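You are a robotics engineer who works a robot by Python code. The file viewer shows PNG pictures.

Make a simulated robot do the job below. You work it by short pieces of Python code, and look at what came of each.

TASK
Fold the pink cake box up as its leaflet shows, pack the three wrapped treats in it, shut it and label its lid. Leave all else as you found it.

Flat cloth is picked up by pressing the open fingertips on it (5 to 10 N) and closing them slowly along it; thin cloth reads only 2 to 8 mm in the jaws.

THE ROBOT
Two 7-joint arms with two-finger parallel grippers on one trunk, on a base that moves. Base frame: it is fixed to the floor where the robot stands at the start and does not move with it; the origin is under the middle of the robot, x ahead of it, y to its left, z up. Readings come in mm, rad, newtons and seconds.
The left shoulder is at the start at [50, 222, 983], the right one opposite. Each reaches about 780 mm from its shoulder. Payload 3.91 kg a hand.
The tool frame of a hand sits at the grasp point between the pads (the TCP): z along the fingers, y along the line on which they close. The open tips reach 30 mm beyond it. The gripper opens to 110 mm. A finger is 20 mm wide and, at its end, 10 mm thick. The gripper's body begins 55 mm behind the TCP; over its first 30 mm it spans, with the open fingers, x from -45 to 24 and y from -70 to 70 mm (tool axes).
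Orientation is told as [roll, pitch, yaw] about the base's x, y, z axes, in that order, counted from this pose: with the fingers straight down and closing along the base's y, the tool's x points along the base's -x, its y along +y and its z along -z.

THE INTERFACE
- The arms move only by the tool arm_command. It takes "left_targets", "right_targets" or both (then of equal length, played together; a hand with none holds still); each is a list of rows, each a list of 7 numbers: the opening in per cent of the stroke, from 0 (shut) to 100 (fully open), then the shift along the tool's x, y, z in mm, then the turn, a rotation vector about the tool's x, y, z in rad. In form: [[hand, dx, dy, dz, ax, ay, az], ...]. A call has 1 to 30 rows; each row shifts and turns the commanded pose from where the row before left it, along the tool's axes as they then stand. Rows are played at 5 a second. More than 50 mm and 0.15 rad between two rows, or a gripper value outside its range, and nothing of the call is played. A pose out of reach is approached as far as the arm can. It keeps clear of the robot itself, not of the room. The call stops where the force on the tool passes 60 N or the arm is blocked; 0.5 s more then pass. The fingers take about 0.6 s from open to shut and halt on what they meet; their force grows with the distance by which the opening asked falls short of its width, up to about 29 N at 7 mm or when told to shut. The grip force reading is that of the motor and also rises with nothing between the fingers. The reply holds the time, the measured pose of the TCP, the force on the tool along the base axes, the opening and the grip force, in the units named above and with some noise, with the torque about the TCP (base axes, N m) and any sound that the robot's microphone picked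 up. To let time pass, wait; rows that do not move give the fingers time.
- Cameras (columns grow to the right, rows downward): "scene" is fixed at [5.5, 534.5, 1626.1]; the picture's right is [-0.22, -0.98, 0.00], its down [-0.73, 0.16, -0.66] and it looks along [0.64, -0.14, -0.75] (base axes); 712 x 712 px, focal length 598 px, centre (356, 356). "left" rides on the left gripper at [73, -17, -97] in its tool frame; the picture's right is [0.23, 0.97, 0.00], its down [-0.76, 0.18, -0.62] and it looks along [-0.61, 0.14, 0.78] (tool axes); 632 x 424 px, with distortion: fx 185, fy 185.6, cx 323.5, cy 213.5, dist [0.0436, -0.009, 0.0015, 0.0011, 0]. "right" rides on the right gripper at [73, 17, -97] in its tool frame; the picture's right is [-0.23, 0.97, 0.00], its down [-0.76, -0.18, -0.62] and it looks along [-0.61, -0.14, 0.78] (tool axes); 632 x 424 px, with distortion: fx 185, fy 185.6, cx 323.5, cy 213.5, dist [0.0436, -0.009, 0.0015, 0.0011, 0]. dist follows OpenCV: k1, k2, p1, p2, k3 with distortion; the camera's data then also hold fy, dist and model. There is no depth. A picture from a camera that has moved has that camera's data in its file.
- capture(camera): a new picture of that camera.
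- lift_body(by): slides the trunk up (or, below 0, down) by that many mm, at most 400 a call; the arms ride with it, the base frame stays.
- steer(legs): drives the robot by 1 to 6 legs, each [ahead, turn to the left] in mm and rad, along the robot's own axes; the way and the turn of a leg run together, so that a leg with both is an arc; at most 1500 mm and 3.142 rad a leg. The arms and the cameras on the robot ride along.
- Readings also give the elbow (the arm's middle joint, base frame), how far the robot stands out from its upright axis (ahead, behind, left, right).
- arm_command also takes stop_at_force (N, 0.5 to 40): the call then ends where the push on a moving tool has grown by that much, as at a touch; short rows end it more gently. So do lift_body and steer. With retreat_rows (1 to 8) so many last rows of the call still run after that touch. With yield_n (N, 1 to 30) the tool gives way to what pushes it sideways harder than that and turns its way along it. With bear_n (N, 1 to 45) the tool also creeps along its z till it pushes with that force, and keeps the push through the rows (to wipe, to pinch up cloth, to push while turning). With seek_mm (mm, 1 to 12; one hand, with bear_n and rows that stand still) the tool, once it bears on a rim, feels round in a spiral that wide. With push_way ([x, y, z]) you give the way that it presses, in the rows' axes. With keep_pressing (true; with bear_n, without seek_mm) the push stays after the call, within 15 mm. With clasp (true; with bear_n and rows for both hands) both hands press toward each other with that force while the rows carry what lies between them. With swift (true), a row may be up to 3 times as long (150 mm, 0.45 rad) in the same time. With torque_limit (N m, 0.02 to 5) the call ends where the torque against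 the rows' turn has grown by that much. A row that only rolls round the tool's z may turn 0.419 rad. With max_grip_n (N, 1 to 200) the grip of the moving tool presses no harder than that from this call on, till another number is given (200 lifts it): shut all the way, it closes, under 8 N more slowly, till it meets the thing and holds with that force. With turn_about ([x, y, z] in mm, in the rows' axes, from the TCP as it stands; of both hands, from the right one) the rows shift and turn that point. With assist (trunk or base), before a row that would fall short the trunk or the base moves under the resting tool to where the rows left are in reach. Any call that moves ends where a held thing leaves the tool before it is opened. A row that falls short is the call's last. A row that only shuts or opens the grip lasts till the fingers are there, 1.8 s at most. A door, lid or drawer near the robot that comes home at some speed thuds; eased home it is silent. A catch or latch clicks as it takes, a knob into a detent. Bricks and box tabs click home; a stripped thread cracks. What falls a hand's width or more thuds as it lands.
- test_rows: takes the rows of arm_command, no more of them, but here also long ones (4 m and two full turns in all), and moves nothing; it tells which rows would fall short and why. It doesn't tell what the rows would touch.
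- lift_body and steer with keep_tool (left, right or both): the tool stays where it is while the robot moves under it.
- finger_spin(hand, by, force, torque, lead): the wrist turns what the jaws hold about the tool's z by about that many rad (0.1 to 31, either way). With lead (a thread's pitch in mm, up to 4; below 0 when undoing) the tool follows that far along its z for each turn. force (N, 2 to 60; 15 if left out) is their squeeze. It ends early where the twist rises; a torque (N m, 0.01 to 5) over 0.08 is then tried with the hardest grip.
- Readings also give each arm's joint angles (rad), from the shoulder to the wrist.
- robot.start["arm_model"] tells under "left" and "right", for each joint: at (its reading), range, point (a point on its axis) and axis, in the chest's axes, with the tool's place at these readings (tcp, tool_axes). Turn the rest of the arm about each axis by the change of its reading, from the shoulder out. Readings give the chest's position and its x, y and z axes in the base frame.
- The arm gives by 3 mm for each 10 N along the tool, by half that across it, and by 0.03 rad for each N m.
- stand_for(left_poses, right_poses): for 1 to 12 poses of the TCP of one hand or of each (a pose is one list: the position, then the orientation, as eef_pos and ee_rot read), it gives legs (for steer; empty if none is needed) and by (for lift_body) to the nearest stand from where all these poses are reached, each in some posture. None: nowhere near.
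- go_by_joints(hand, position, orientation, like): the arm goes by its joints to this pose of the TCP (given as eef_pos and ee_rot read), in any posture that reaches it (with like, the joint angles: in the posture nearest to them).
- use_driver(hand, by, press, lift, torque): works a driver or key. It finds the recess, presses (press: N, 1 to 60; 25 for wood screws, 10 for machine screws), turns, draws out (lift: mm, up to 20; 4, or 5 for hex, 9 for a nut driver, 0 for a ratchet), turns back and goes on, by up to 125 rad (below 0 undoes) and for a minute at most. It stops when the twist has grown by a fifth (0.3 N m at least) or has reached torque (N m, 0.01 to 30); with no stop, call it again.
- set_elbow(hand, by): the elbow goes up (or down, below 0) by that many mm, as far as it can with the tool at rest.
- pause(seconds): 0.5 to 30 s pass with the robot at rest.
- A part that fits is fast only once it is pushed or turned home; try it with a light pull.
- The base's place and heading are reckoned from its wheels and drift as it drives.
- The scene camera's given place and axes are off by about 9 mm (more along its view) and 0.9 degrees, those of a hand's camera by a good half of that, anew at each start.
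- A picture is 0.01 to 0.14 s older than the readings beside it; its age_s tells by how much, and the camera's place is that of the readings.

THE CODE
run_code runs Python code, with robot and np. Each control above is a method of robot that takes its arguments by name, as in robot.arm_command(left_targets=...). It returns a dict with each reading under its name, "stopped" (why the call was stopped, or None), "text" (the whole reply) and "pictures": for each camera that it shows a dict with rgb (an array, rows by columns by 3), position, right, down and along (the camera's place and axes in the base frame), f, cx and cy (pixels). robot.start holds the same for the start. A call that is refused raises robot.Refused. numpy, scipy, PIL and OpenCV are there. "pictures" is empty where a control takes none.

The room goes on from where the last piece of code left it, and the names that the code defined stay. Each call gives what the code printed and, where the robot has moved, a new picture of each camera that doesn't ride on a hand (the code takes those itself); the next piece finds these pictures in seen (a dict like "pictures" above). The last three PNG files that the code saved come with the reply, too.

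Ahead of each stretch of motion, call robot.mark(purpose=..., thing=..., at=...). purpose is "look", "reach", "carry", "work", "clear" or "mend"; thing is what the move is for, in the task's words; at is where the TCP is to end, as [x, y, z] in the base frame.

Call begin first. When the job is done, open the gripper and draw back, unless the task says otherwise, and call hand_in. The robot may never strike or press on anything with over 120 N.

Request:
begin()

```text
The code runs in /workdir/runs/start0.
t: 0.0
left_eef_pos: [252.9, 391.0, 960.2]
left_ee_rot: [-0.001, -0.001, 0.002]
left_contact_force: [0.8, 0.2, 0.0]
left_ft_torque: [0.01, 0.01, 0.02]
left_finger_gap: 110.2
left_grasp_force: 0.0
left_joint angles: [0.648, 2.044, -0.246, 2.154, 2.135, -1.714, 0.414]
left_elbow: [-13.6, 487.6, 1094.6]
right_eef_pos: [399.8, 58.5, 1015.9]
right_ee_rot: [0.001, 0.001, 0.001]
right_contact_force: [0.7, -0.7, 0.4]
right_ft_torque: [-0.02, -0.01, 0.03]
right_finger_gap: 110.0
right_grasp_force: 0.0
right_joint angles: [1.908, -0.028, -1.234, 1.237, -1.339, 1.977, -1.77]
right_elbow: [327.6, -195.6, 1083.0]
trunk travel left (down, up): [-225.0, 257.0]
robot x, y, heading: [0.6, 2.2, -0.001]
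stands out: [444.0, 293.0, 561.0, 293.0]
chest position: [-0.7, -0.8, 982.2]
chest axes: [[1.0, 0.0, 0.0], [0.0, 1.0, 0.0], [0.0, 0.0, 1.0]]
at 0 s; pictures: scene
```

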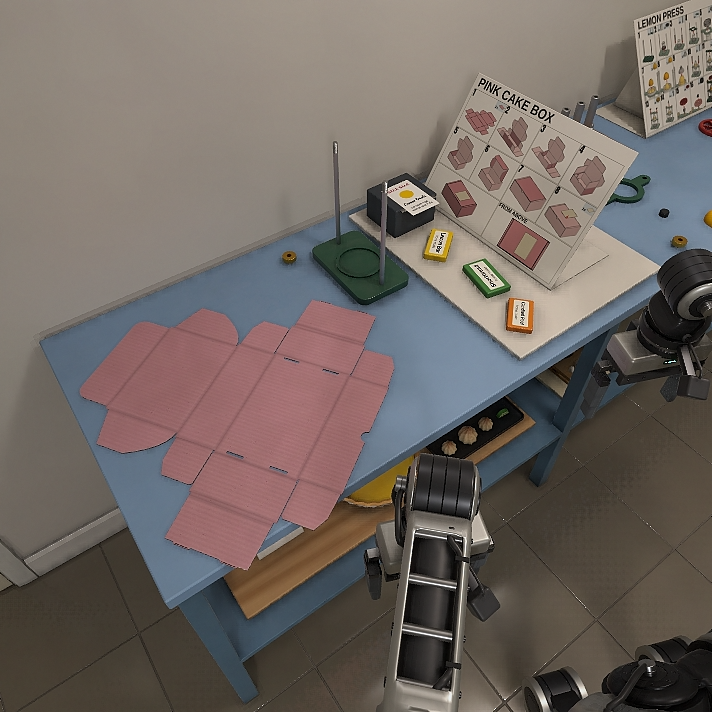

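```python
from PIL import Image
import cv2, json
def save(p,name,box=None,s=1):
    im=Image.fromarray(p['rgb'])
    if box: im=im.crop(box)
    if s!=1: im=im.resize((int(im.width*s),int(im.height*s)),Image.LANCZOS)
    im.save(name)
st=robot.start
print(st.keys())
print({k:v for k,v in st['pictures']['scene'].items() if k!='rgb'})
print(st['arm_model'])
S0=st['pictures']['scene']
save(S0,'a.png',(420,60,650,300),5)
save(S0,'b.png',(60,270,420,590),3)
L=robot.capture(camera='left');R=robot.capture(camera='right')
print(L['text'])
print(L.keys())
print({k:v for k,v in L['pictures']['left'].items() if k!='rgb'})
Image.fromarray(np.vstack([L['pictures']['left']['rgb'],R['pictures']['right']['rgb']])).save('c.png')
```

```text
dict_keys(['stopped', 'text', 't', 'left_eef_pos', 'left_ee_rot', 'left_contact_force', 'left_ft_torque', 'left_finger_gap', 'left_grasp_force', 'left_joint angles', 'left_elbow', 'right_eef_pos', 'right_ee_rot', 'right_contact_force', 'right_ft_torque', 'right_finger_gap', 'right_grasp_force', 'right_joint angles', 'right_elbow', 'trunk travel left (down, up)', 'robot x, y, heading', 'stands out', 'chest position', 'chest axes', 'pictures', 'arm_model'])
{'position': array([   5.5,  534.5, 1626.1]), 'right': array([-0.2191, -0.9757,  0.    ]), 'down': array([-0.7331,  0.1646, -0.6599]), 'along': array([ 0.6439, -0.1446, -0.7514]), 'f': 598.1, 'cx': 356.0, 'cy': 356.0, 'age_s': 0.101}
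{'left': {'at': [0.64717, 2.04396, -0.24679, 2.15426, 2.13524, -1.71356, 0.41399], 'range': [[-1.15192, 2.96706], [-0.40143, 2.56563], [-2.56563, 2.56563], [0.03491, 2.51327], [-2.86234, 2.86234], [-2.00713, 2.00713], [-3.00197, 3.00197]], 'point': [[50.0, 157.8, 0.0], [50.0, 222.2, 0.0], [25.5, 301.7, 32.5], [-13.7, 489.4, 116.4], [75.2, 468.8, 140.2], [252.8, 391.0, 168.2], [252.8, 391.0, 113.2]], 'axis': [[0.0, -1.0, 0.0], [0.7978, 0.0, 0.6029], [0.2748, -0.8901, -0.3636], [0.3255, 0.4419, -0.8359], [-0.9064, 0.3975, -0.1429], [-0.4015, -0.9159, -0.0006], [-0.0008, -0.0004, 1.0]], 'slides': [False, False, False, False, False, False, False], 'tcp': [252.9, 391.0, -21.8], 'tool_axes': [[-1.0, -0.0009, -0.0008], [-0.0009, 1.0, 0.0004], [0.0008, 0.0004, -1.0]]}, 'right': {'at': [1.90712, -0.0274, -1.23325, 1.23814, -1.33797, 1.97693, -1.77029], 'range': [[-1.15192, 2.96706], [-0.40143, 2.56563], [-2.56563, 2.56563], [0.03491, 2.51327], [-2.86234, 2.86234], [-2.00713, 2.00713], [-3.00197, 3.00197]], 'point': [[50.0, -157.8, 0.0], [50.0, -222.2, 0.0], [134.2, -219.8, 29.4], [328.2, -195.2, 104.2], [363.6, -117.9, 144.9], [399.2, 58.5, 222.3], [399.2, 58.5, 167.3]], 'axis': [[0.0, -1.0, 0.0], [0.33, 0.0, -0.944], [0.9436, 0.0275, 0.3298], [-0.3028, -0.331, 0.8937], [0.1818, 0.9005, 0.3951], [-0.9802, 0.1981, -0.0005], [0.0005, -0.0001, -1.0]], 'slides': [False, False, False, False, False, False, False], 'tcp': [399.3, 58.5, 32.3], 'tool_axes': [[-1.0, -0.0001, -0.0005], [-0.0001, 1.0, -0.0001], [0.0005, -0.0001, -1.0]]}}
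taken
dict_keys(['stopped', 'text', 'taken', 'pictures'])
{'position': array([ 179.4,  375.2, 1058.4]), 'right': array([-0.2301,  0.9731,  0.002 ]), 'down': array([0.7614, 0.1788, 0.6232]), 'along': array([ 0.6061,  0.1448, -0.7821]), 'f': 185.0, 'cx': 323.5, 'cy': 213.5, 'fy': 185.6, 'dist': array([ 0.0436, -0.009 ,  0.0015,  0.0011,  0.    ]), 'model': 'radial', 'age_s': 0.016}
at 0 s; pictures: a.png, b.png, c.png
```

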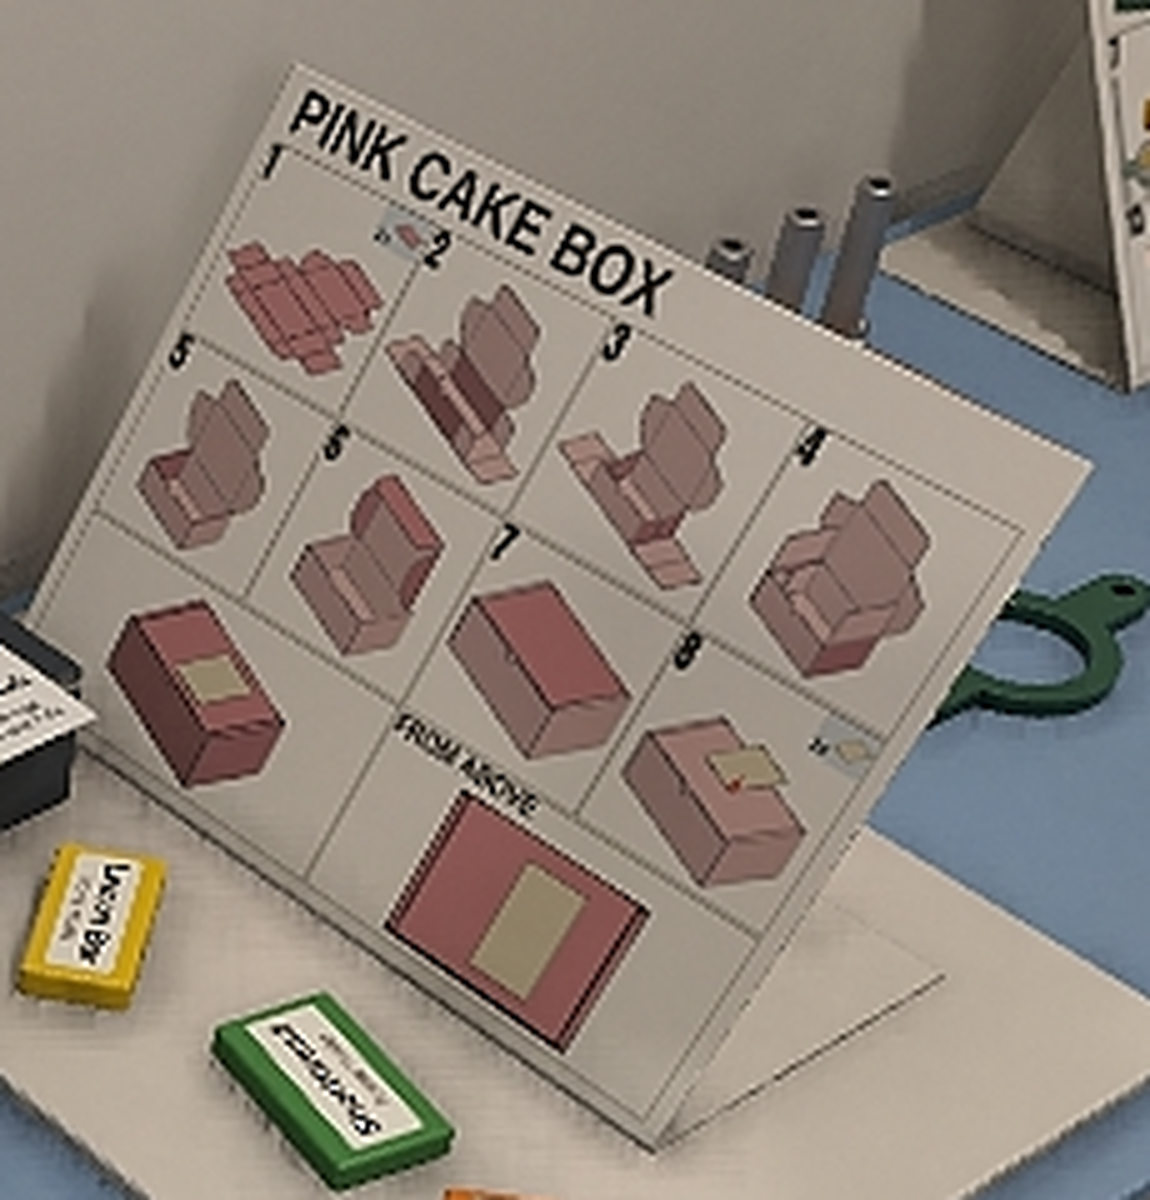

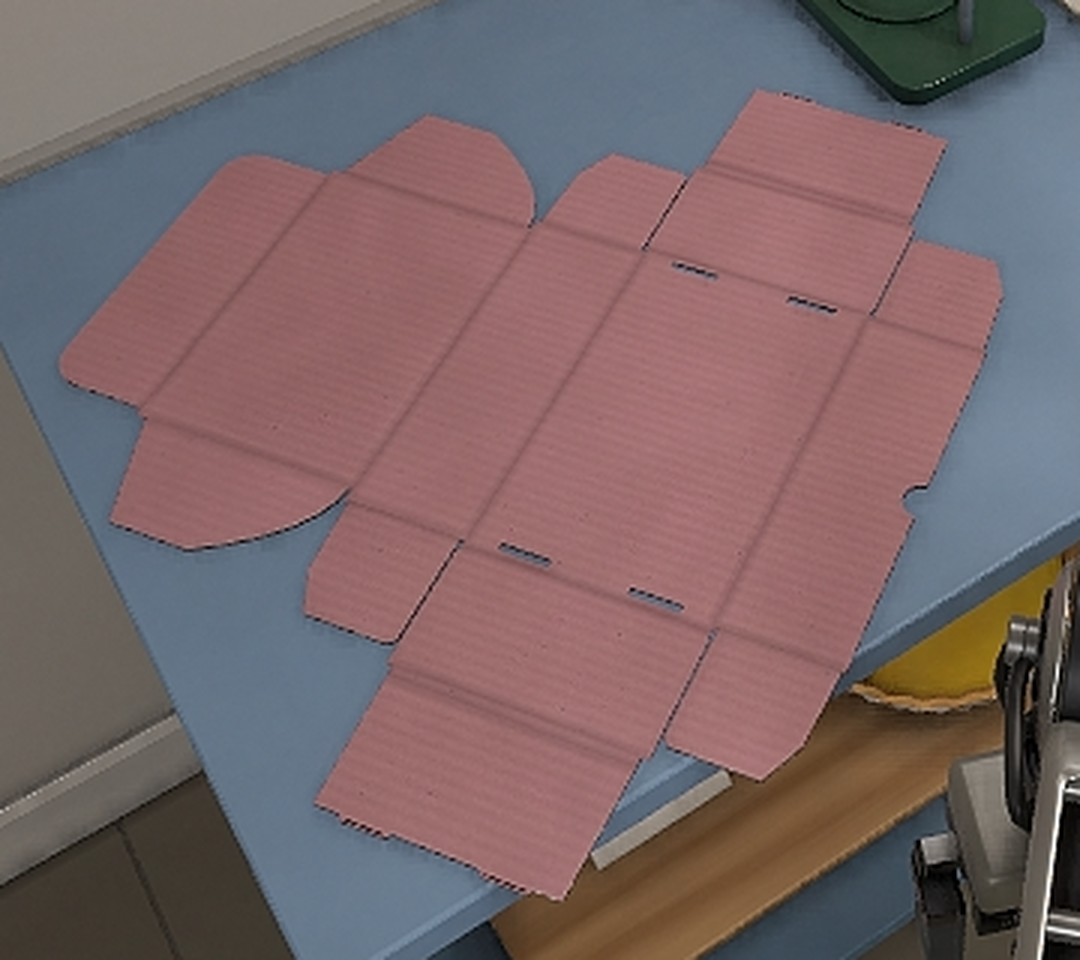

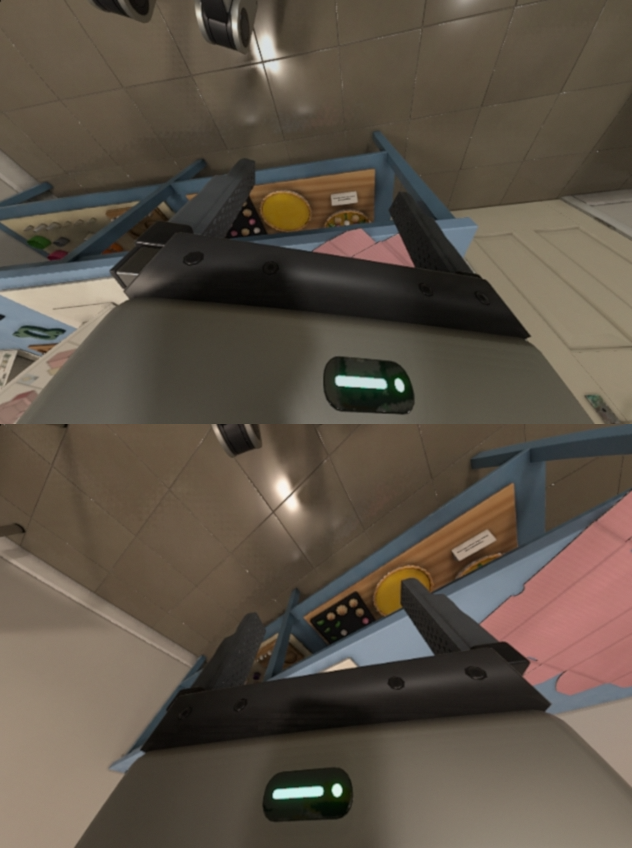

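```python
def avgcap(cam,n=8):
    ps=[robot.capture(camera=cam)['pictures'][cam] for i in range(n)]
    p=dict(ps[-1]); p['rgb']=np.clip(np.mean([q['rgb'].astype(float) for q in ps],0)+.5,0,255).astype(np.uint8)
    return p
def ray(p,u,v):
    if 'dist' in p:
        K=np.array([[p['f'],0,p['cx']],[0,p['fy'],p['cy']],[0,0,1]])
        x,y=cv2.undistortPointsIter(np.array([[[u,v]]],float),K,np.array(p['dist']),None,None,(3,100,1e-9))[0,0]
    else: x,y=(u-p['cx'])/p['f'],(v-p['cy'])/p['f']
    d=x*np.array(p['right'])+y*np.array(p['down'])+np.array(p['along'])
    return d/np.linalg.norm(d)
def bp(p,u,v,z):
    d=ray(p,u,v);o=np.array(p['position']);return o+d*(z-o[2])/d[2]
def proj(p,P):
    P=np.atleast_2d(np.array(P,float))-p['position']
    zc=P@p['along'];x=P@p['right']/zc;y=P@p['down']/zc
    if 'dist' in p:
        k1,k2,p1,p2,k3=p['dist'];r2=x*x+y*y;k=1+k1*r2+k2*r2*r2+k3*r2**3
        xd=x*k+2*p1*x*y+p2*(r2+2*x*x);yd=y*k+p1*(r2+2*y*y)+2*p2*x*y
        o=np.stack([p['f']*xd+p['cx'],p['fy']*yd+p['cy']],1)
        o[(zc<=0)|(r2>5)]=-1e4
        return o
    return np.stack([p['f']*x+p['cx'],p['f']*y+p['cy']],1)
def tri(obs):
    A=np.zeros((3,3));b=np.zeros(3)
    for p,u,v in obs:
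        d=ray(p,u,v);M=np.eye(3)-np.outer(d,d);A+=M;b+=M@p['position']
    X=np.linalg.solve(A,b)
    return X,[float(np.linalg.norm(np.cross(X-p['position'],ray(p,u,v)))) for p,u,v in obs]
S0=avgcap('scene',24);L0=avgcap('left',8);R0=avgcap('right',8)
src=np.float32([[479,73],[638,153],[551,290],[421,189]])
W,H=1500,1300
Hm=cv2.getPerspectiveTransform(src,np.float32([[0,0],[W,0],[W,H],[0,H]]))
w=cv2.warpPerspective(S0['rgb'],Hm,(W,H),flags=cv2.INTER_LANCZOS4)
Image.fromarray(w).save('a.png')
save(S0,'b.png',(340,150,560,350),5)
save(R0,'c.png',(332,0,632,320),4)
```

```text
at 0 s; pictures: a.png, b.png, c.png
```

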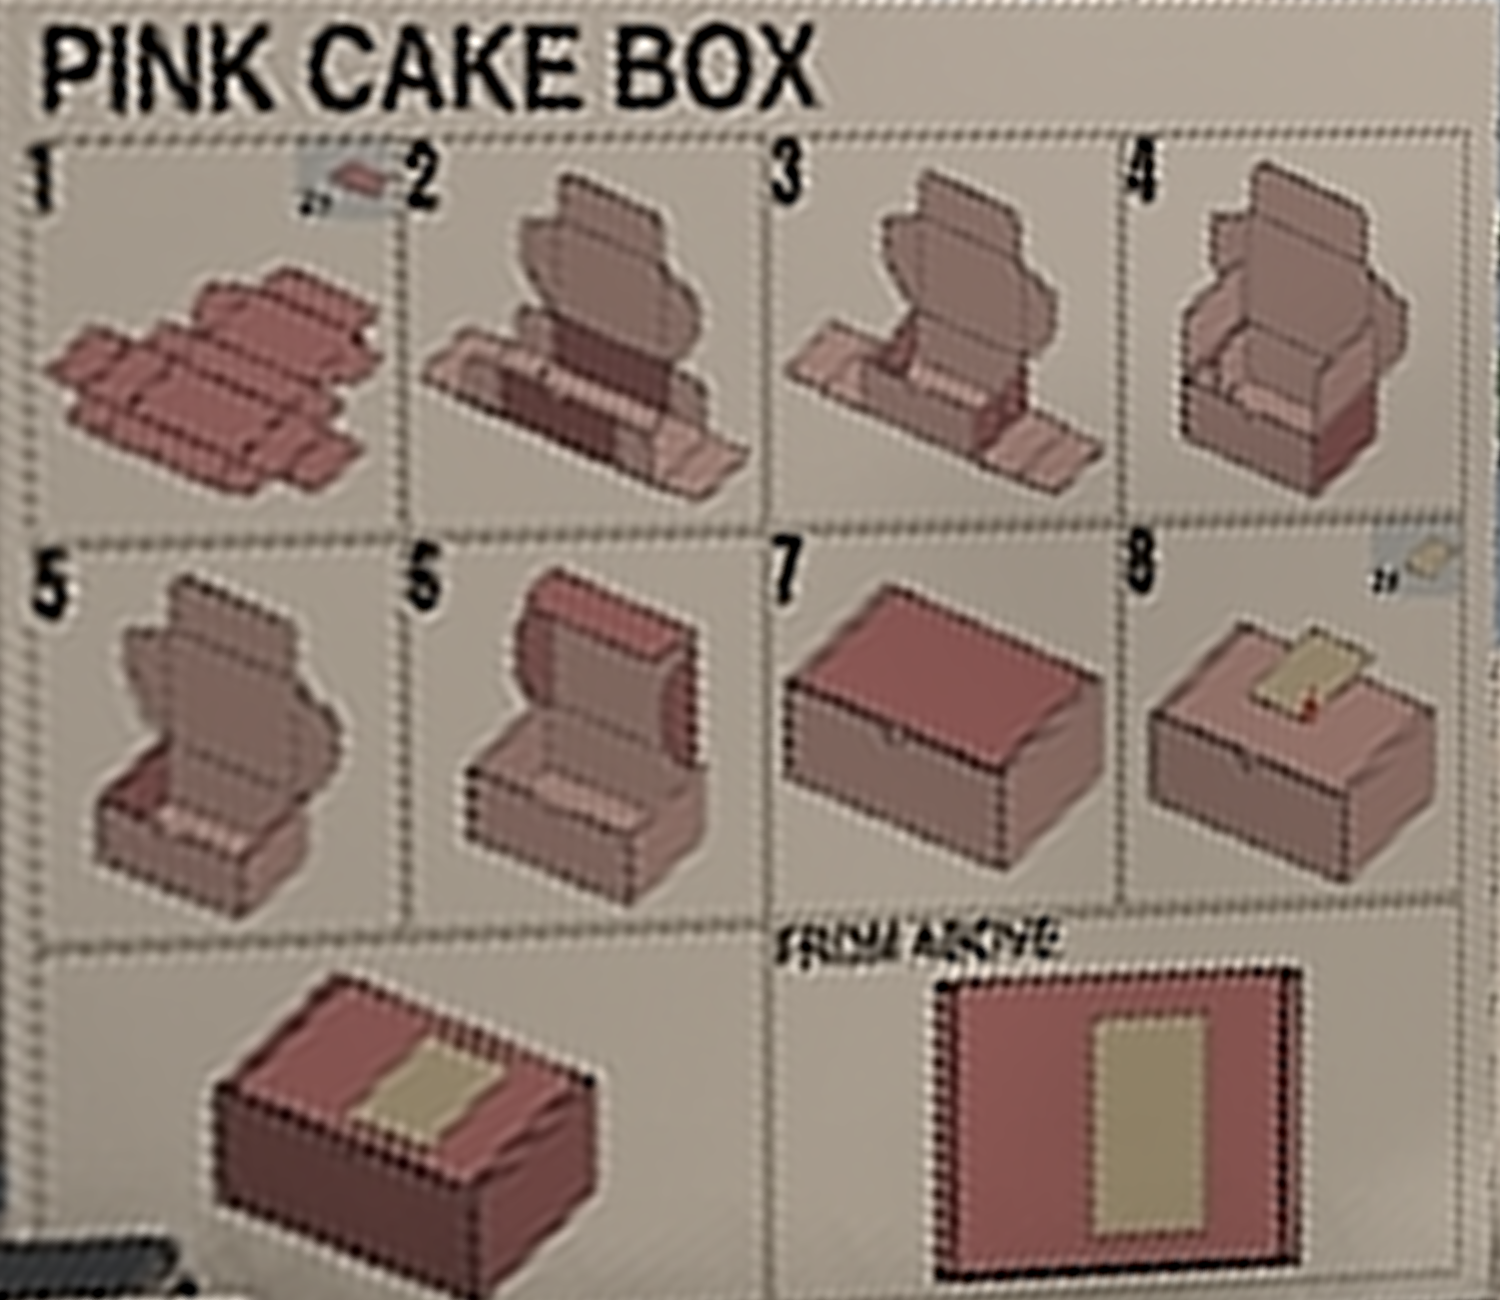

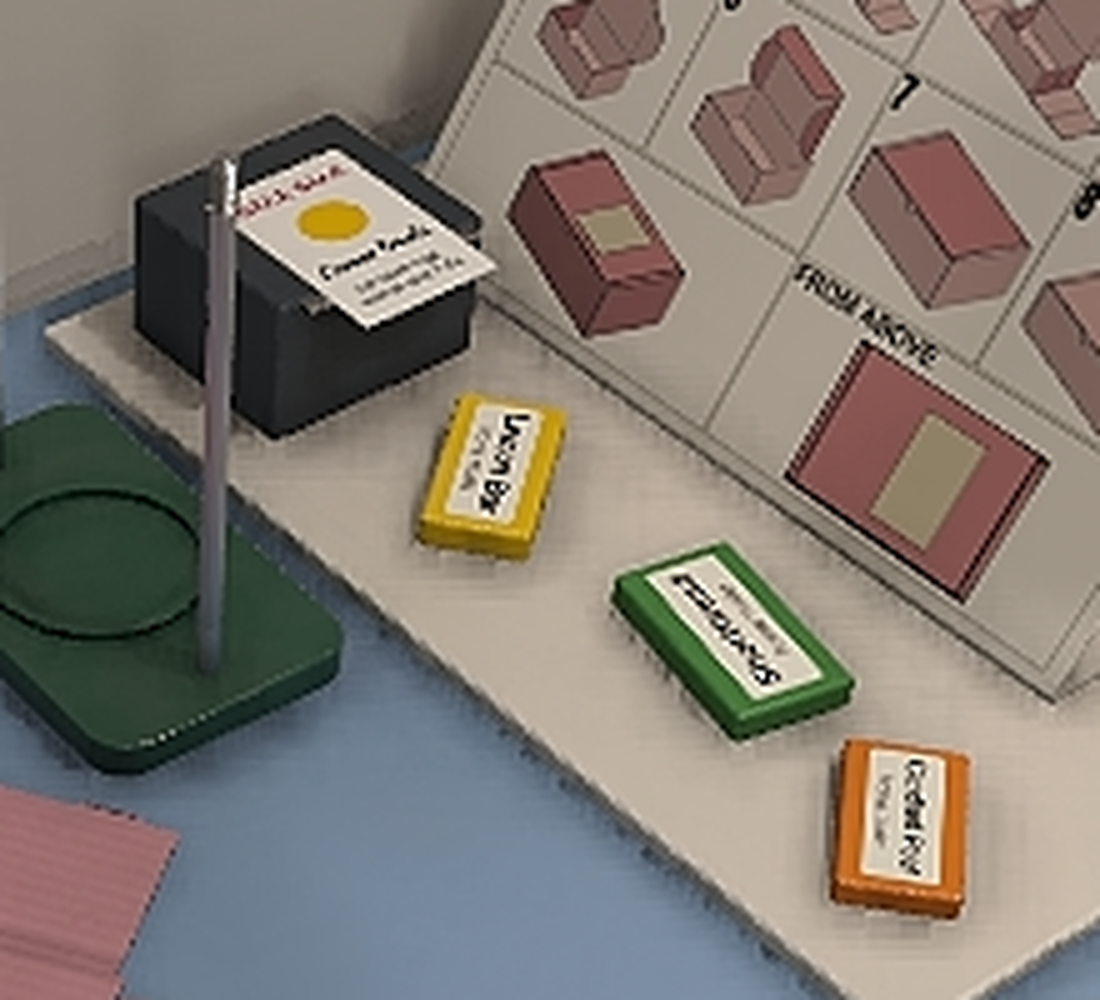

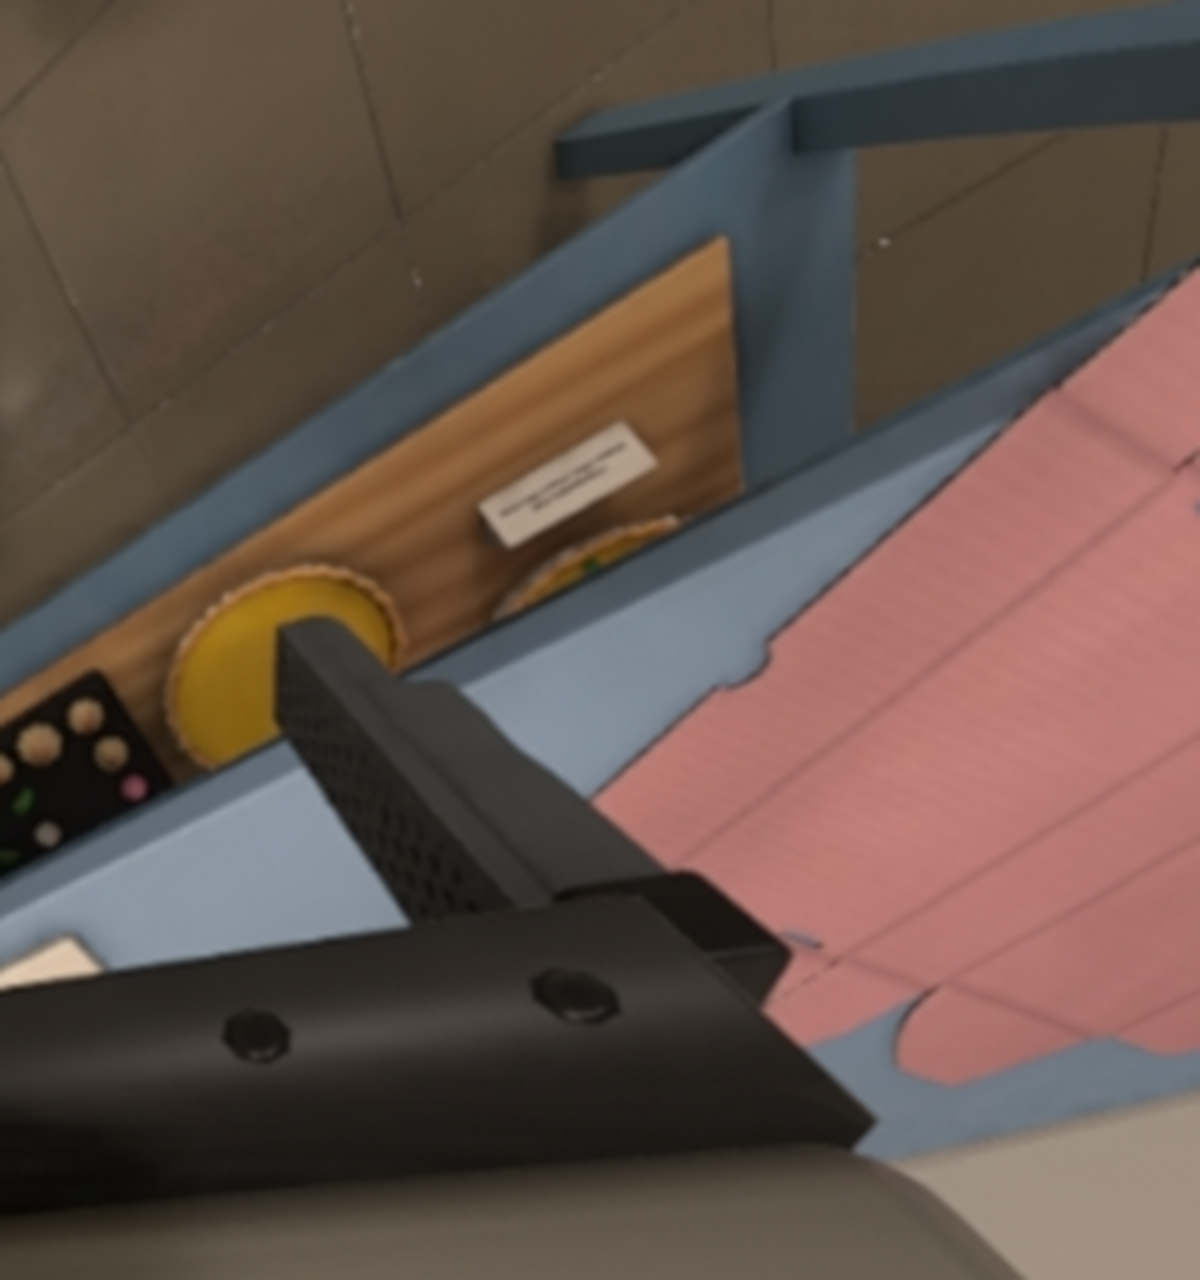

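```python
def sp(x,y): return (60+(x+.5)/3-.5,270+(y+.5)/3-.5)
def rp(x,y): return (332+(x+.5)/4-.5,(y+.5)/4-.5)
for a,b in [((903,500),(755,675)),((845,672),(1058,390)),((714,630),(1175,470)),((645,250),(835,962)),((533,225),(935,988)),((430,115),(1,1))][:-1]:
    print(tri([(S0,*sp(*a)),(R0,*rp(*b))]))
save(L0,'a.png',(300,190,500,290),6)
def ortho(p,z,x0,x1,y0,y1,s=1.0,grid=50):
    # up = +x, left = +y
    xs=np.arange(x1,x0,-1/s);ys=np.arange(y1,y0,-1/s)
    X,Y=np.meshgrid(xs,ys,indexing='ij')
    uv=proj(p,np.stack([X.ravel(),Y.ravel(),np.full(X.size,z)],1)).reshape(*X.shape,2).astype(np.float32)
    im=cv2.remap(p['rgb'],uv[...,0],uv[...,1],cv2.INTER_CUBIC)
    if grid:
        ov=im.copy()
        for x in np.arange(np.ceil(x0/grid)*grid,x1,grid):
            r=int((x1-x)*s);cv2.line(ov,(0,r),(im.shape[1],r),(255,255,255),1)
        for y in np.arange(np.ceil(y0/grid)*grid,y1,grid):
            c=int((y1-y)*s);cv2.line(ov,(c,0),(c,im.shape[0]),(255,255,255),1)
        im=cv2.addWeighted(im,.75,ov,.25,0)
        for x in np.arange(np.ceil(x0/grid)*grid,x1,grid): cv2.putText(im,str(int(x)),(2,int((x1-x)*s)-2),0,.4,(255,255,0),1)
        for y in np.arange(np.ceil(y0/grid)*grid,y1,grid): cv2.putText(im,str(int(y)),(int((y1-y)*s)+2,12),0,.4,(255,255,0),1)
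    return im
```

```text
(array([563.81416525, 401.55384927, 771.40471288]), [4.286206877983451, 4.286206877983315])
(array([460.11244073, 456.8074303 , 777.0586469 ]), [2.6057391453221195, 2.605739145322026])
(array([501.93405313, 519.81028044, 775.19118341]), [3.563763766229871, 3.5637637662300437])
(array([783.13683249, 518.45821598, 775.69177462]), [5.841228154087851, 5.84122815408791])
(array([820.4212394 , 585.79551163, 776.41905164]), [6.409280987824492, 6.409280987824389])
at 0 s; pictures: a.png
```

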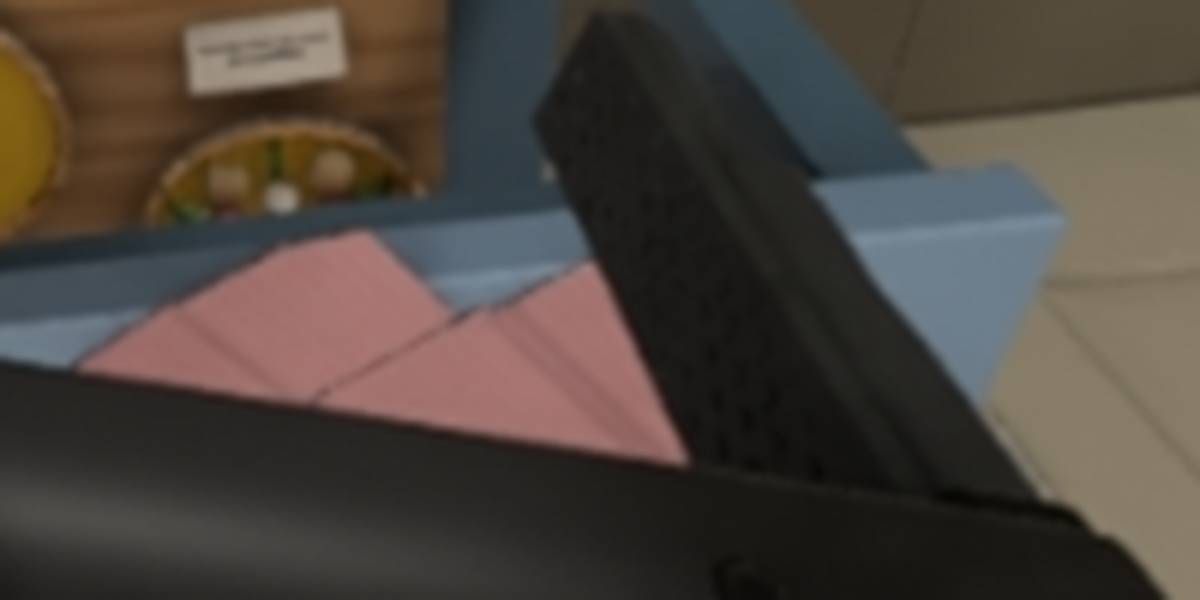

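```python
def lp(x,y): return (300+(x+.5)/6-.5,190+(y+.5)/6-.5)
for a,b in [((845,672),(175,308)),((714,630),(313,403)),((765,778),(365,230)),((802,745),(280,248))]:
    print(tri([(S0,*sp(*a)),(L0,*lp(*b))]))
print(tri([(R0,*rp(1058,390)),(L0,*lp(175,308))]))
print(tri([(R0,*rp(1175,470)),(L0,*lp(313,403))]))
print(tri([(S0,171,603),(L0,*lp(1066,215))]))
Image.fromarray(ortho(S0,775,300,1200,-400,1000,1.1)).save('a.png')
Image.fromarray(ortho(S0,776,340,1000,330,900,2)).save('b.png')
```

```text
(array([453.37269436, 454.97588414, 789.43580143]), [3.672501195243466, 3.672501195243506])
(array([492.33428942, 517.91550952, 788.99257463]), [2.9748441197947773, 2.974844119794882])
(array([406.18599673, 506.72250107, 786.51246782]), [2.5899351767339014, 2.589935176733791])
(array([422.27719819, 484.09138081, 783.09281898]), [4.072846087837111, 4.0728460878372506])
(array([461.83129349, 453.66872818, 782.75611874]), [1.4518151447017116, 1.4518151447016283])
(array([505.94929085, 520.8425906 , 778.07552014]), [1.6766326405122938, 1.6766326405121645])
(array([344.91590363, 718.33495565, 787.58683105]), [4.311540096305419, 4.3115400963055])
at 0 s; pictures: a.png, b.png
```

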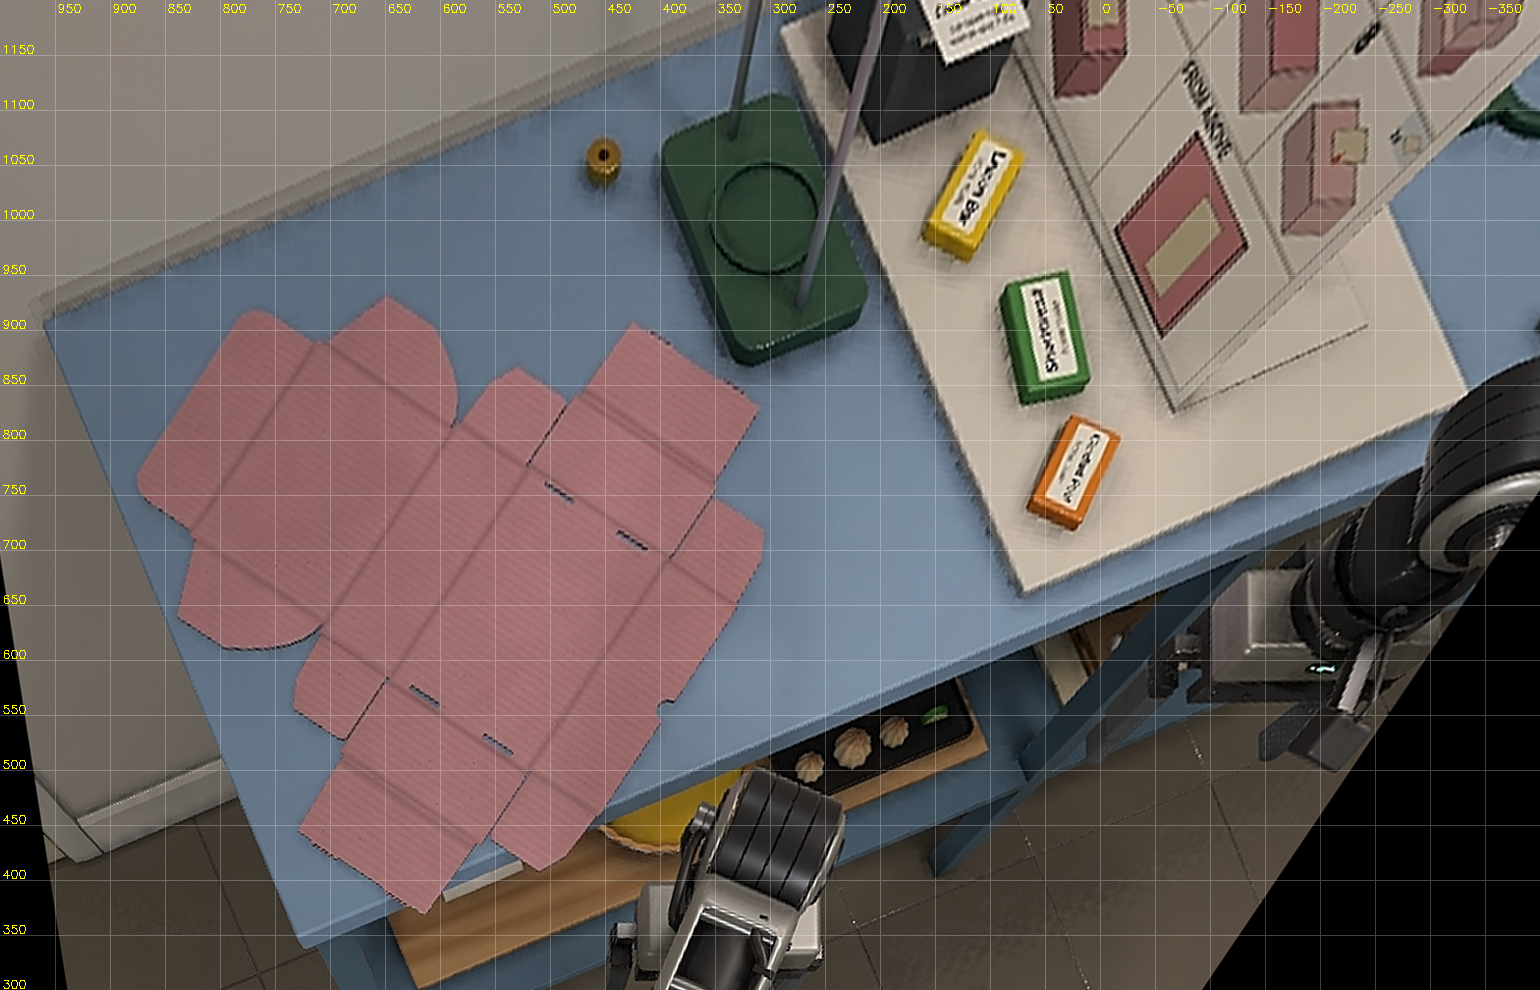

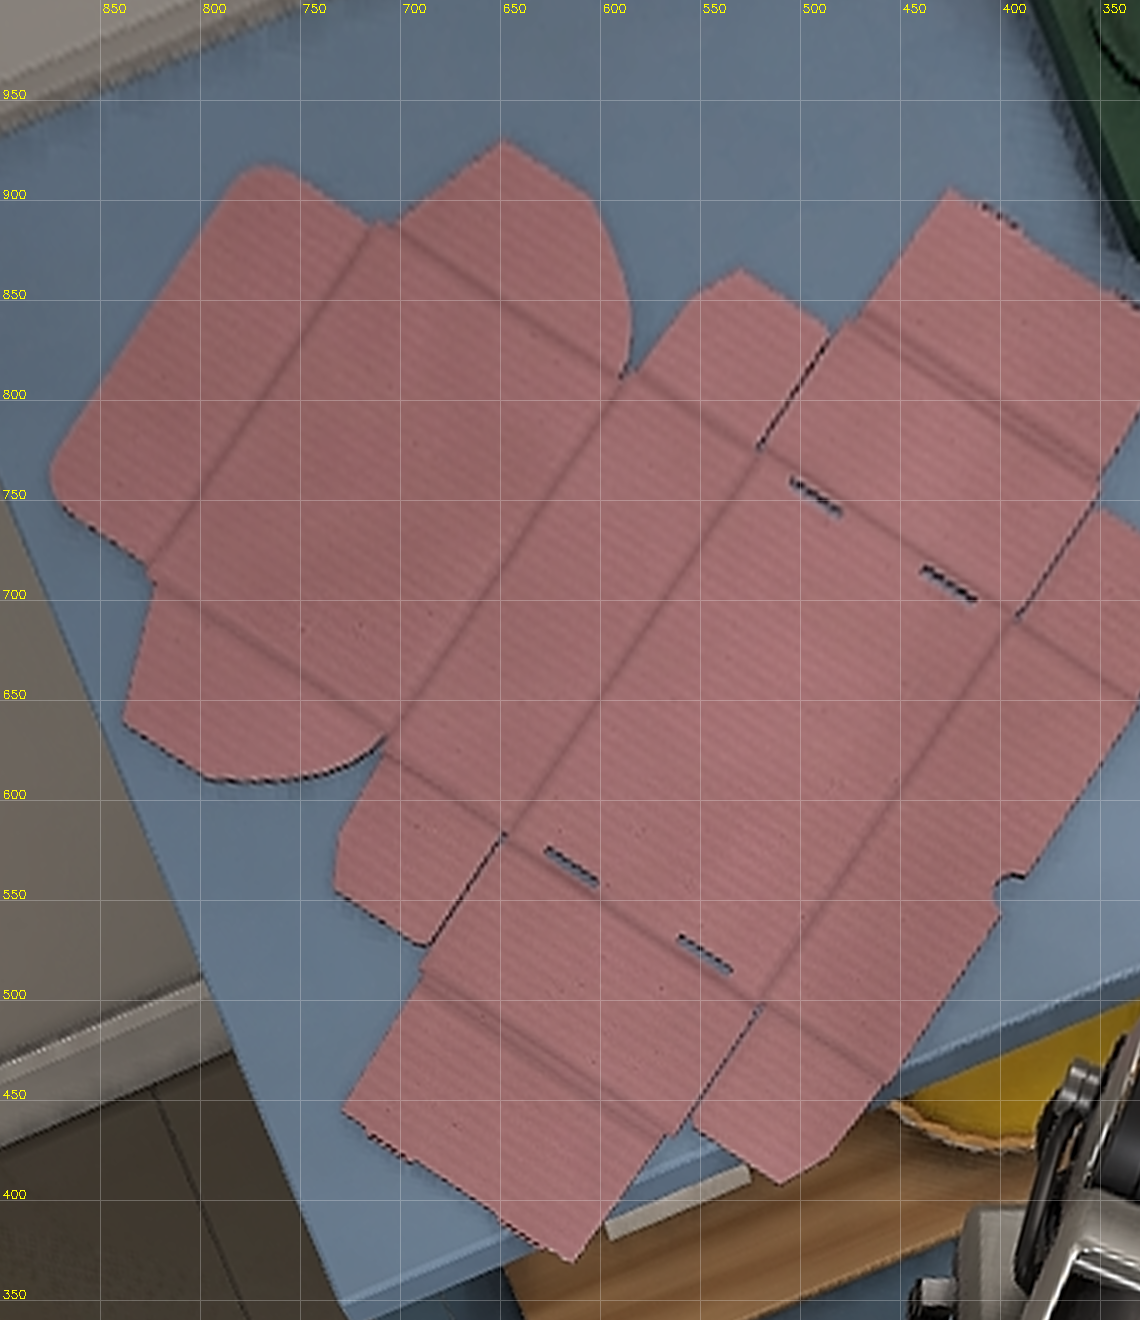

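```python
save(S0,'a.png',(560,230,712,430),6)
save(S0,'b.png',(340,430,712,712),3.5)
for uv,z in [((555,695),60),((665,660),100)]: print(bp(S0,*uv,z))
for uv,z in [((222,25),60),((125,5),60)]: print(bp(L0,*uv,z))
for uv in [(171,603),(40,343),(600,336),(347,492),(320,224),(200,268)]: print(uv,bp(S0,*uv,777))
for uv in [(243,698),(257,694),(537,486)]: print('leg',uv,bp(S0,*uv,0))
im=np.vstack([cv2.resize(L0['rgb'][130:380,80:560],None,fx=2.5,fy=2.5,interpolation=cv2.INTER_CUBIC),cv2.resize(R0['rgb'][130:380,100:580],None,fx=2.5,fy=2.5,interpolation=cv2.INTER_CUBIC)])
Image.fromarray(im).save('c.png')
```

```text
[221.8648059   11.35605586  60.        ]
[ 227.48673751 -258.90002889  100.        ]
[165.52038436 -16.4575119   60.        ]
[ 195.21027747 -343.45079644   60.        ]
(171, 603) [344.60111662 721.22679541 777.        ]
(40, 343) [898.99492988 957.66188137 777.        ]
(600, 336) [ 679.61533314 -103.66285303  777.        ]
(347, 492) [458.09436636 447.38127968 777.        ]
(320, 224) [1153.33391236  363.2125489   777.        ]
(200, 268) [1055.22917851  645.67449541  777.        ]
leg (243, 698) [388.85380602 727.34438148   0.        ]
leg (257, 694) [390.03213474 693.4779174    0.        ]
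leg (537, 486) [ 765.55226088 -199.82530364    0.        ]
at 0 s; pictures: a.png, b.png, c.png
```

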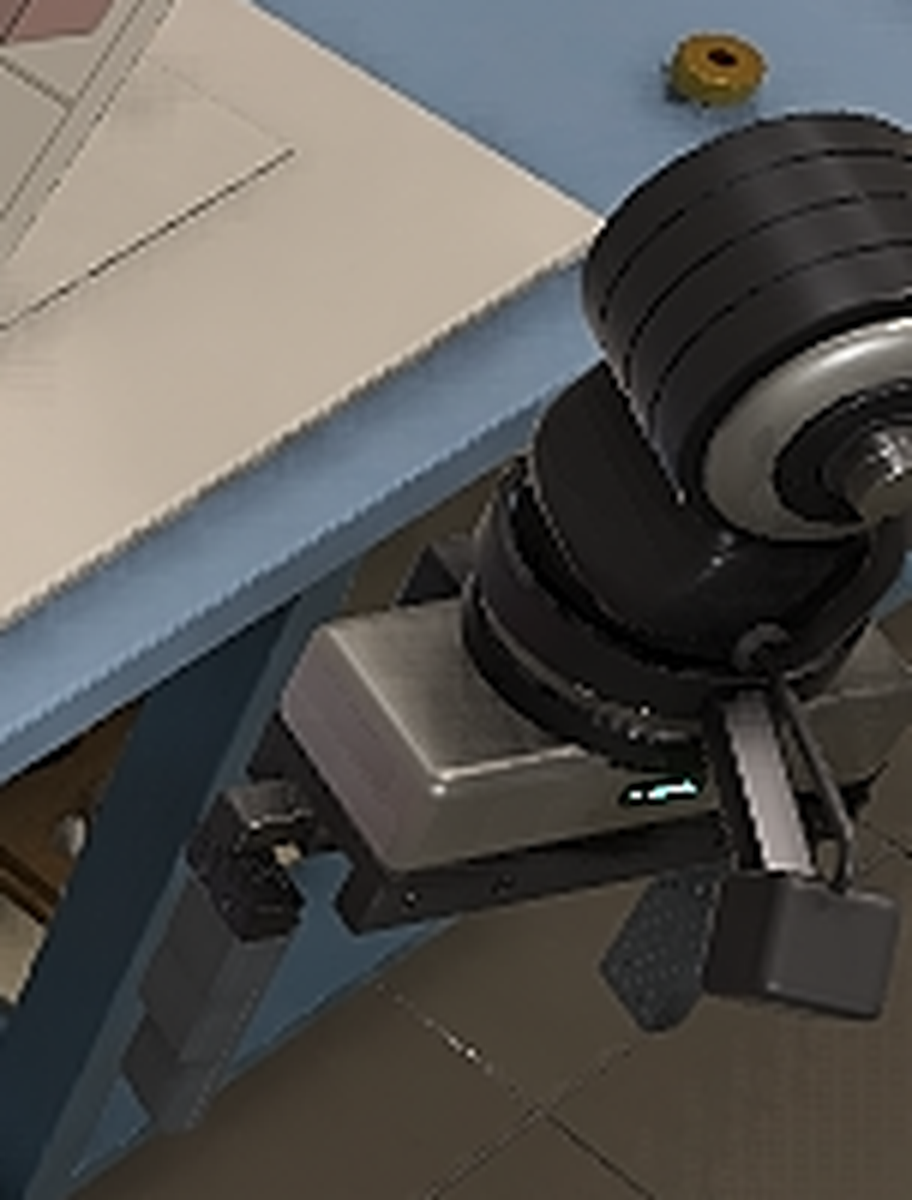

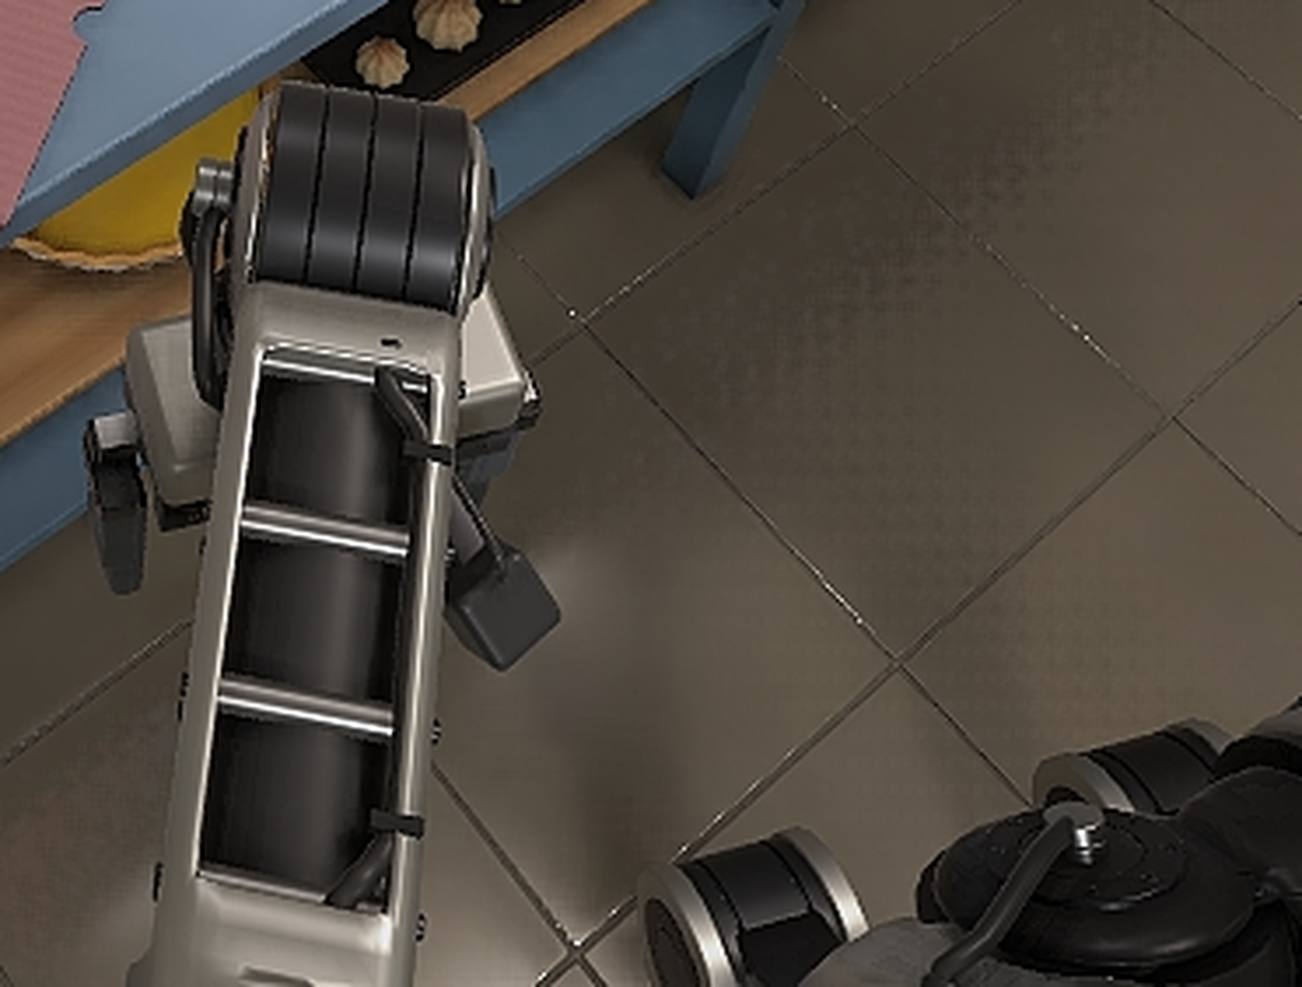

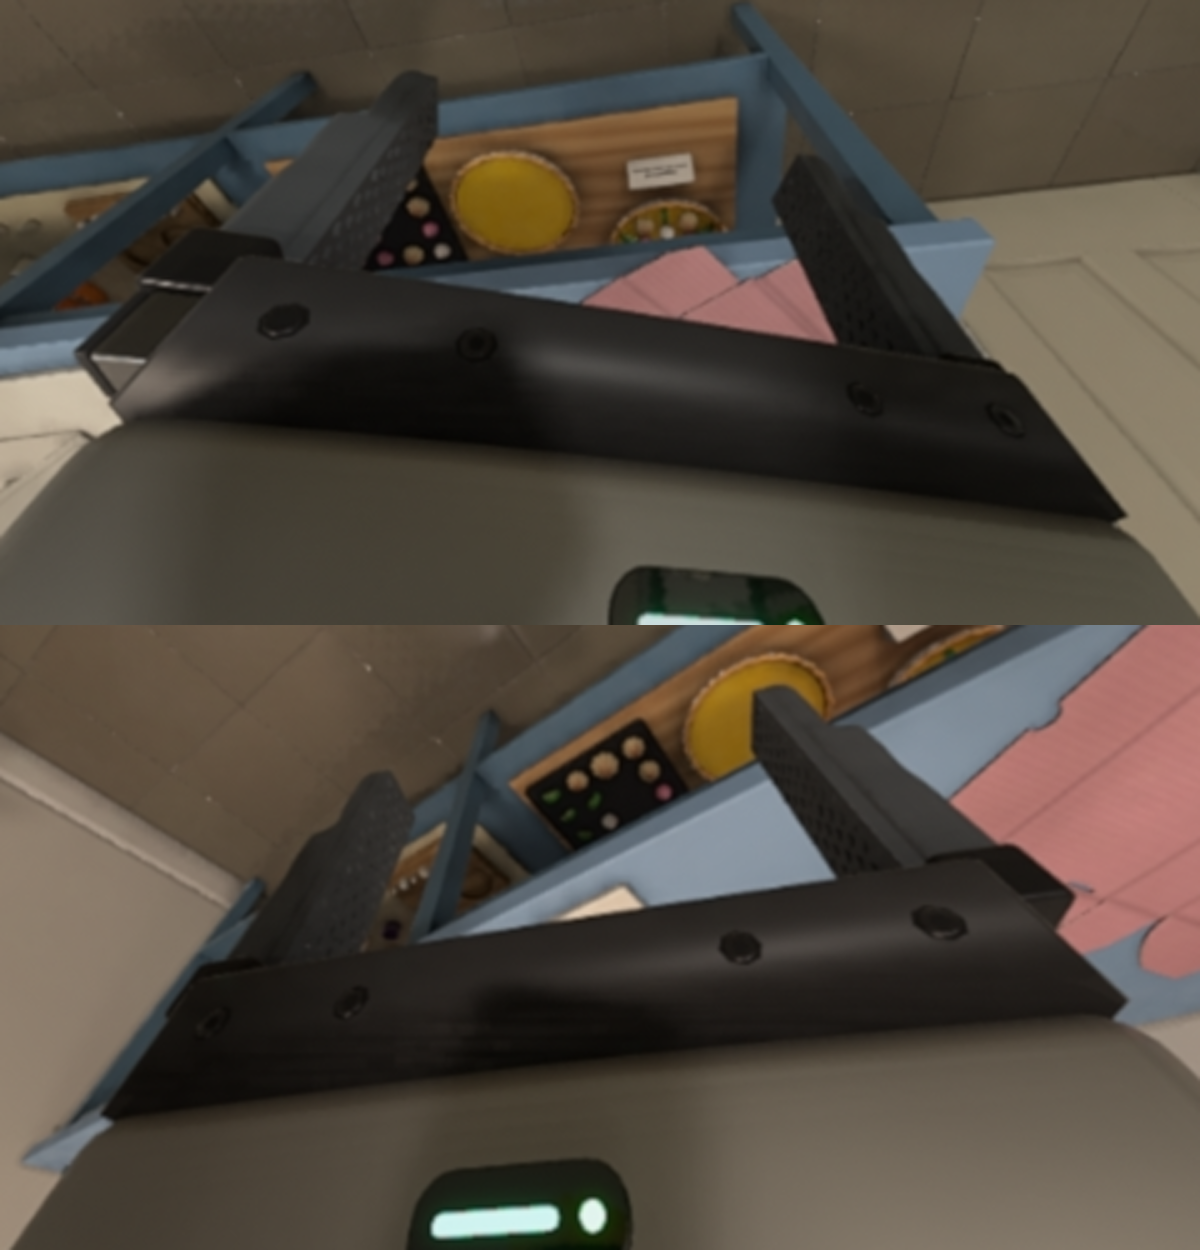

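```python
from scipy.spatial.transform import Rotation as Rot, Slerp
RD=np.diag([-1.,1,-1])
def R_of(rpy): return Rot.from_euler('xyz',rpy).as_matrix()@RD
def rpy_of(R): return Rot.from_matrix(R@RD.T).as_euler('xyz')
print(tri([(S0,555,695),(L0,222,25)]),tri([(S0,665,660),(L0,125,0)]))
print(tri([(S0,555,695),(R0,237,12)]))
def totool(p,pos,rpy):
    R=R_of(rpy);q=dict(p)
    q['position']=R.T@(p['position']-np.array(pos))
    for k in('right','down','along'): q[k]=R.T@p[k]
    return q
Lt=totool(L0,st['left_eef_pos'],st['left_ee_rot']);Rt=totool(R0,st['right_eef_pos'],st['right_ee_rot'])
print({k:Lt[k] for k in('position','right','down','along')})
def planeview(p,o,eu,ev,ur,vr,s=6,grid=10):
    us=np.arange(ur[0],ur[1],1/s);vs=np.arange(vr[0],vr[1],1/s)
    U,V=np.meshgrid(us,vs)
    P=np.array(o,float)+U.reshape(-1,1)*np.array(eu,float)+V.reshape(-1,1)*np.array(ev,float)
    uv=proj(p,P).reshape(*U.shape,2).astype(np.float32)
    im=cv2.remap(p['rgb'],uv[...,0],uv[...,1],cv2.INTER_CUBIC)
    if grid:
        ov=im.copy()
        for u in np.arange(np.ceil(ur[0]/grid)*grid,ur[1],grid): c=int(round((u-ur[0])*s));cv2.line(ov,(c,0),(c,im.shape[0]),(255,255,255),1)
        for v in np.arange(np.ceil(vr[0]/grid)*grid,vr[1],grid): r=int(round((v-vr[0])*s));cv2.line(ov,(0,r),(im.shape[1],r),(255,255,255),1)
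        im=cv2.addWeighted(im,.8,ov,.2,0)
        for u in np.arange(np.ceil(ur[0]/grid)*grid,ur[1],grid): cv2.putText(im,str(int(u)),(int((u-ur[0])*s)+2,12),0,.4,(255,255,0),1)
        for v in np.arange(np.ceil(vr[0]/grid)*grid,vr[1],grid): cv2.putText(im,str(int(v)),(2,int((v-vr[0])*s)-2),0,.4,(255,255,0),1)
    return im
def gam(im,g=.55): return (255*(im/255.)**g).astype(np.uint8)
ims=[planeview(p,(0,y,0),(1,0,0),(0,0,1),(-30,30),(-60,50)) for p in (Lt,Rt) for y in(-55,55)]
Image.fromarray(gam(np.hstack(ims))).save('a.png')
ims=[planeview(p,(10,0,0),(0,1,0),(0,0,1),(-100,100),(-70,50),5) for p in (Lt,Rt)]
Image.fromarray(gam(np.vstack(ims))).save('b.png')
```

```text
(array([169.94292433, 136.71933429, 443.41642894]), [2.7365895180249735, 2.7365895180250592]) (array([ 183.2627513 , -107.32078097,  387.14250482]), [3.0735889840165, 3.073588984016563])
(array([179.96319714, -40.93960007, 263.34008035]), [115.5399701606897, 115.53997016068972])
{'position': array([ 73.43321623, -15.75123414, -98.25778024]), 'right': array([ 0.22815123,  0.97355554, -0.00320171]), 'down': array([-0.7623789 ,  0.17665432, -0.6226149 ]), 'along': array([-0.60560598,  0.14437015,  0.78256202])}
at 0 s; pictures: a.png, b.png
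```

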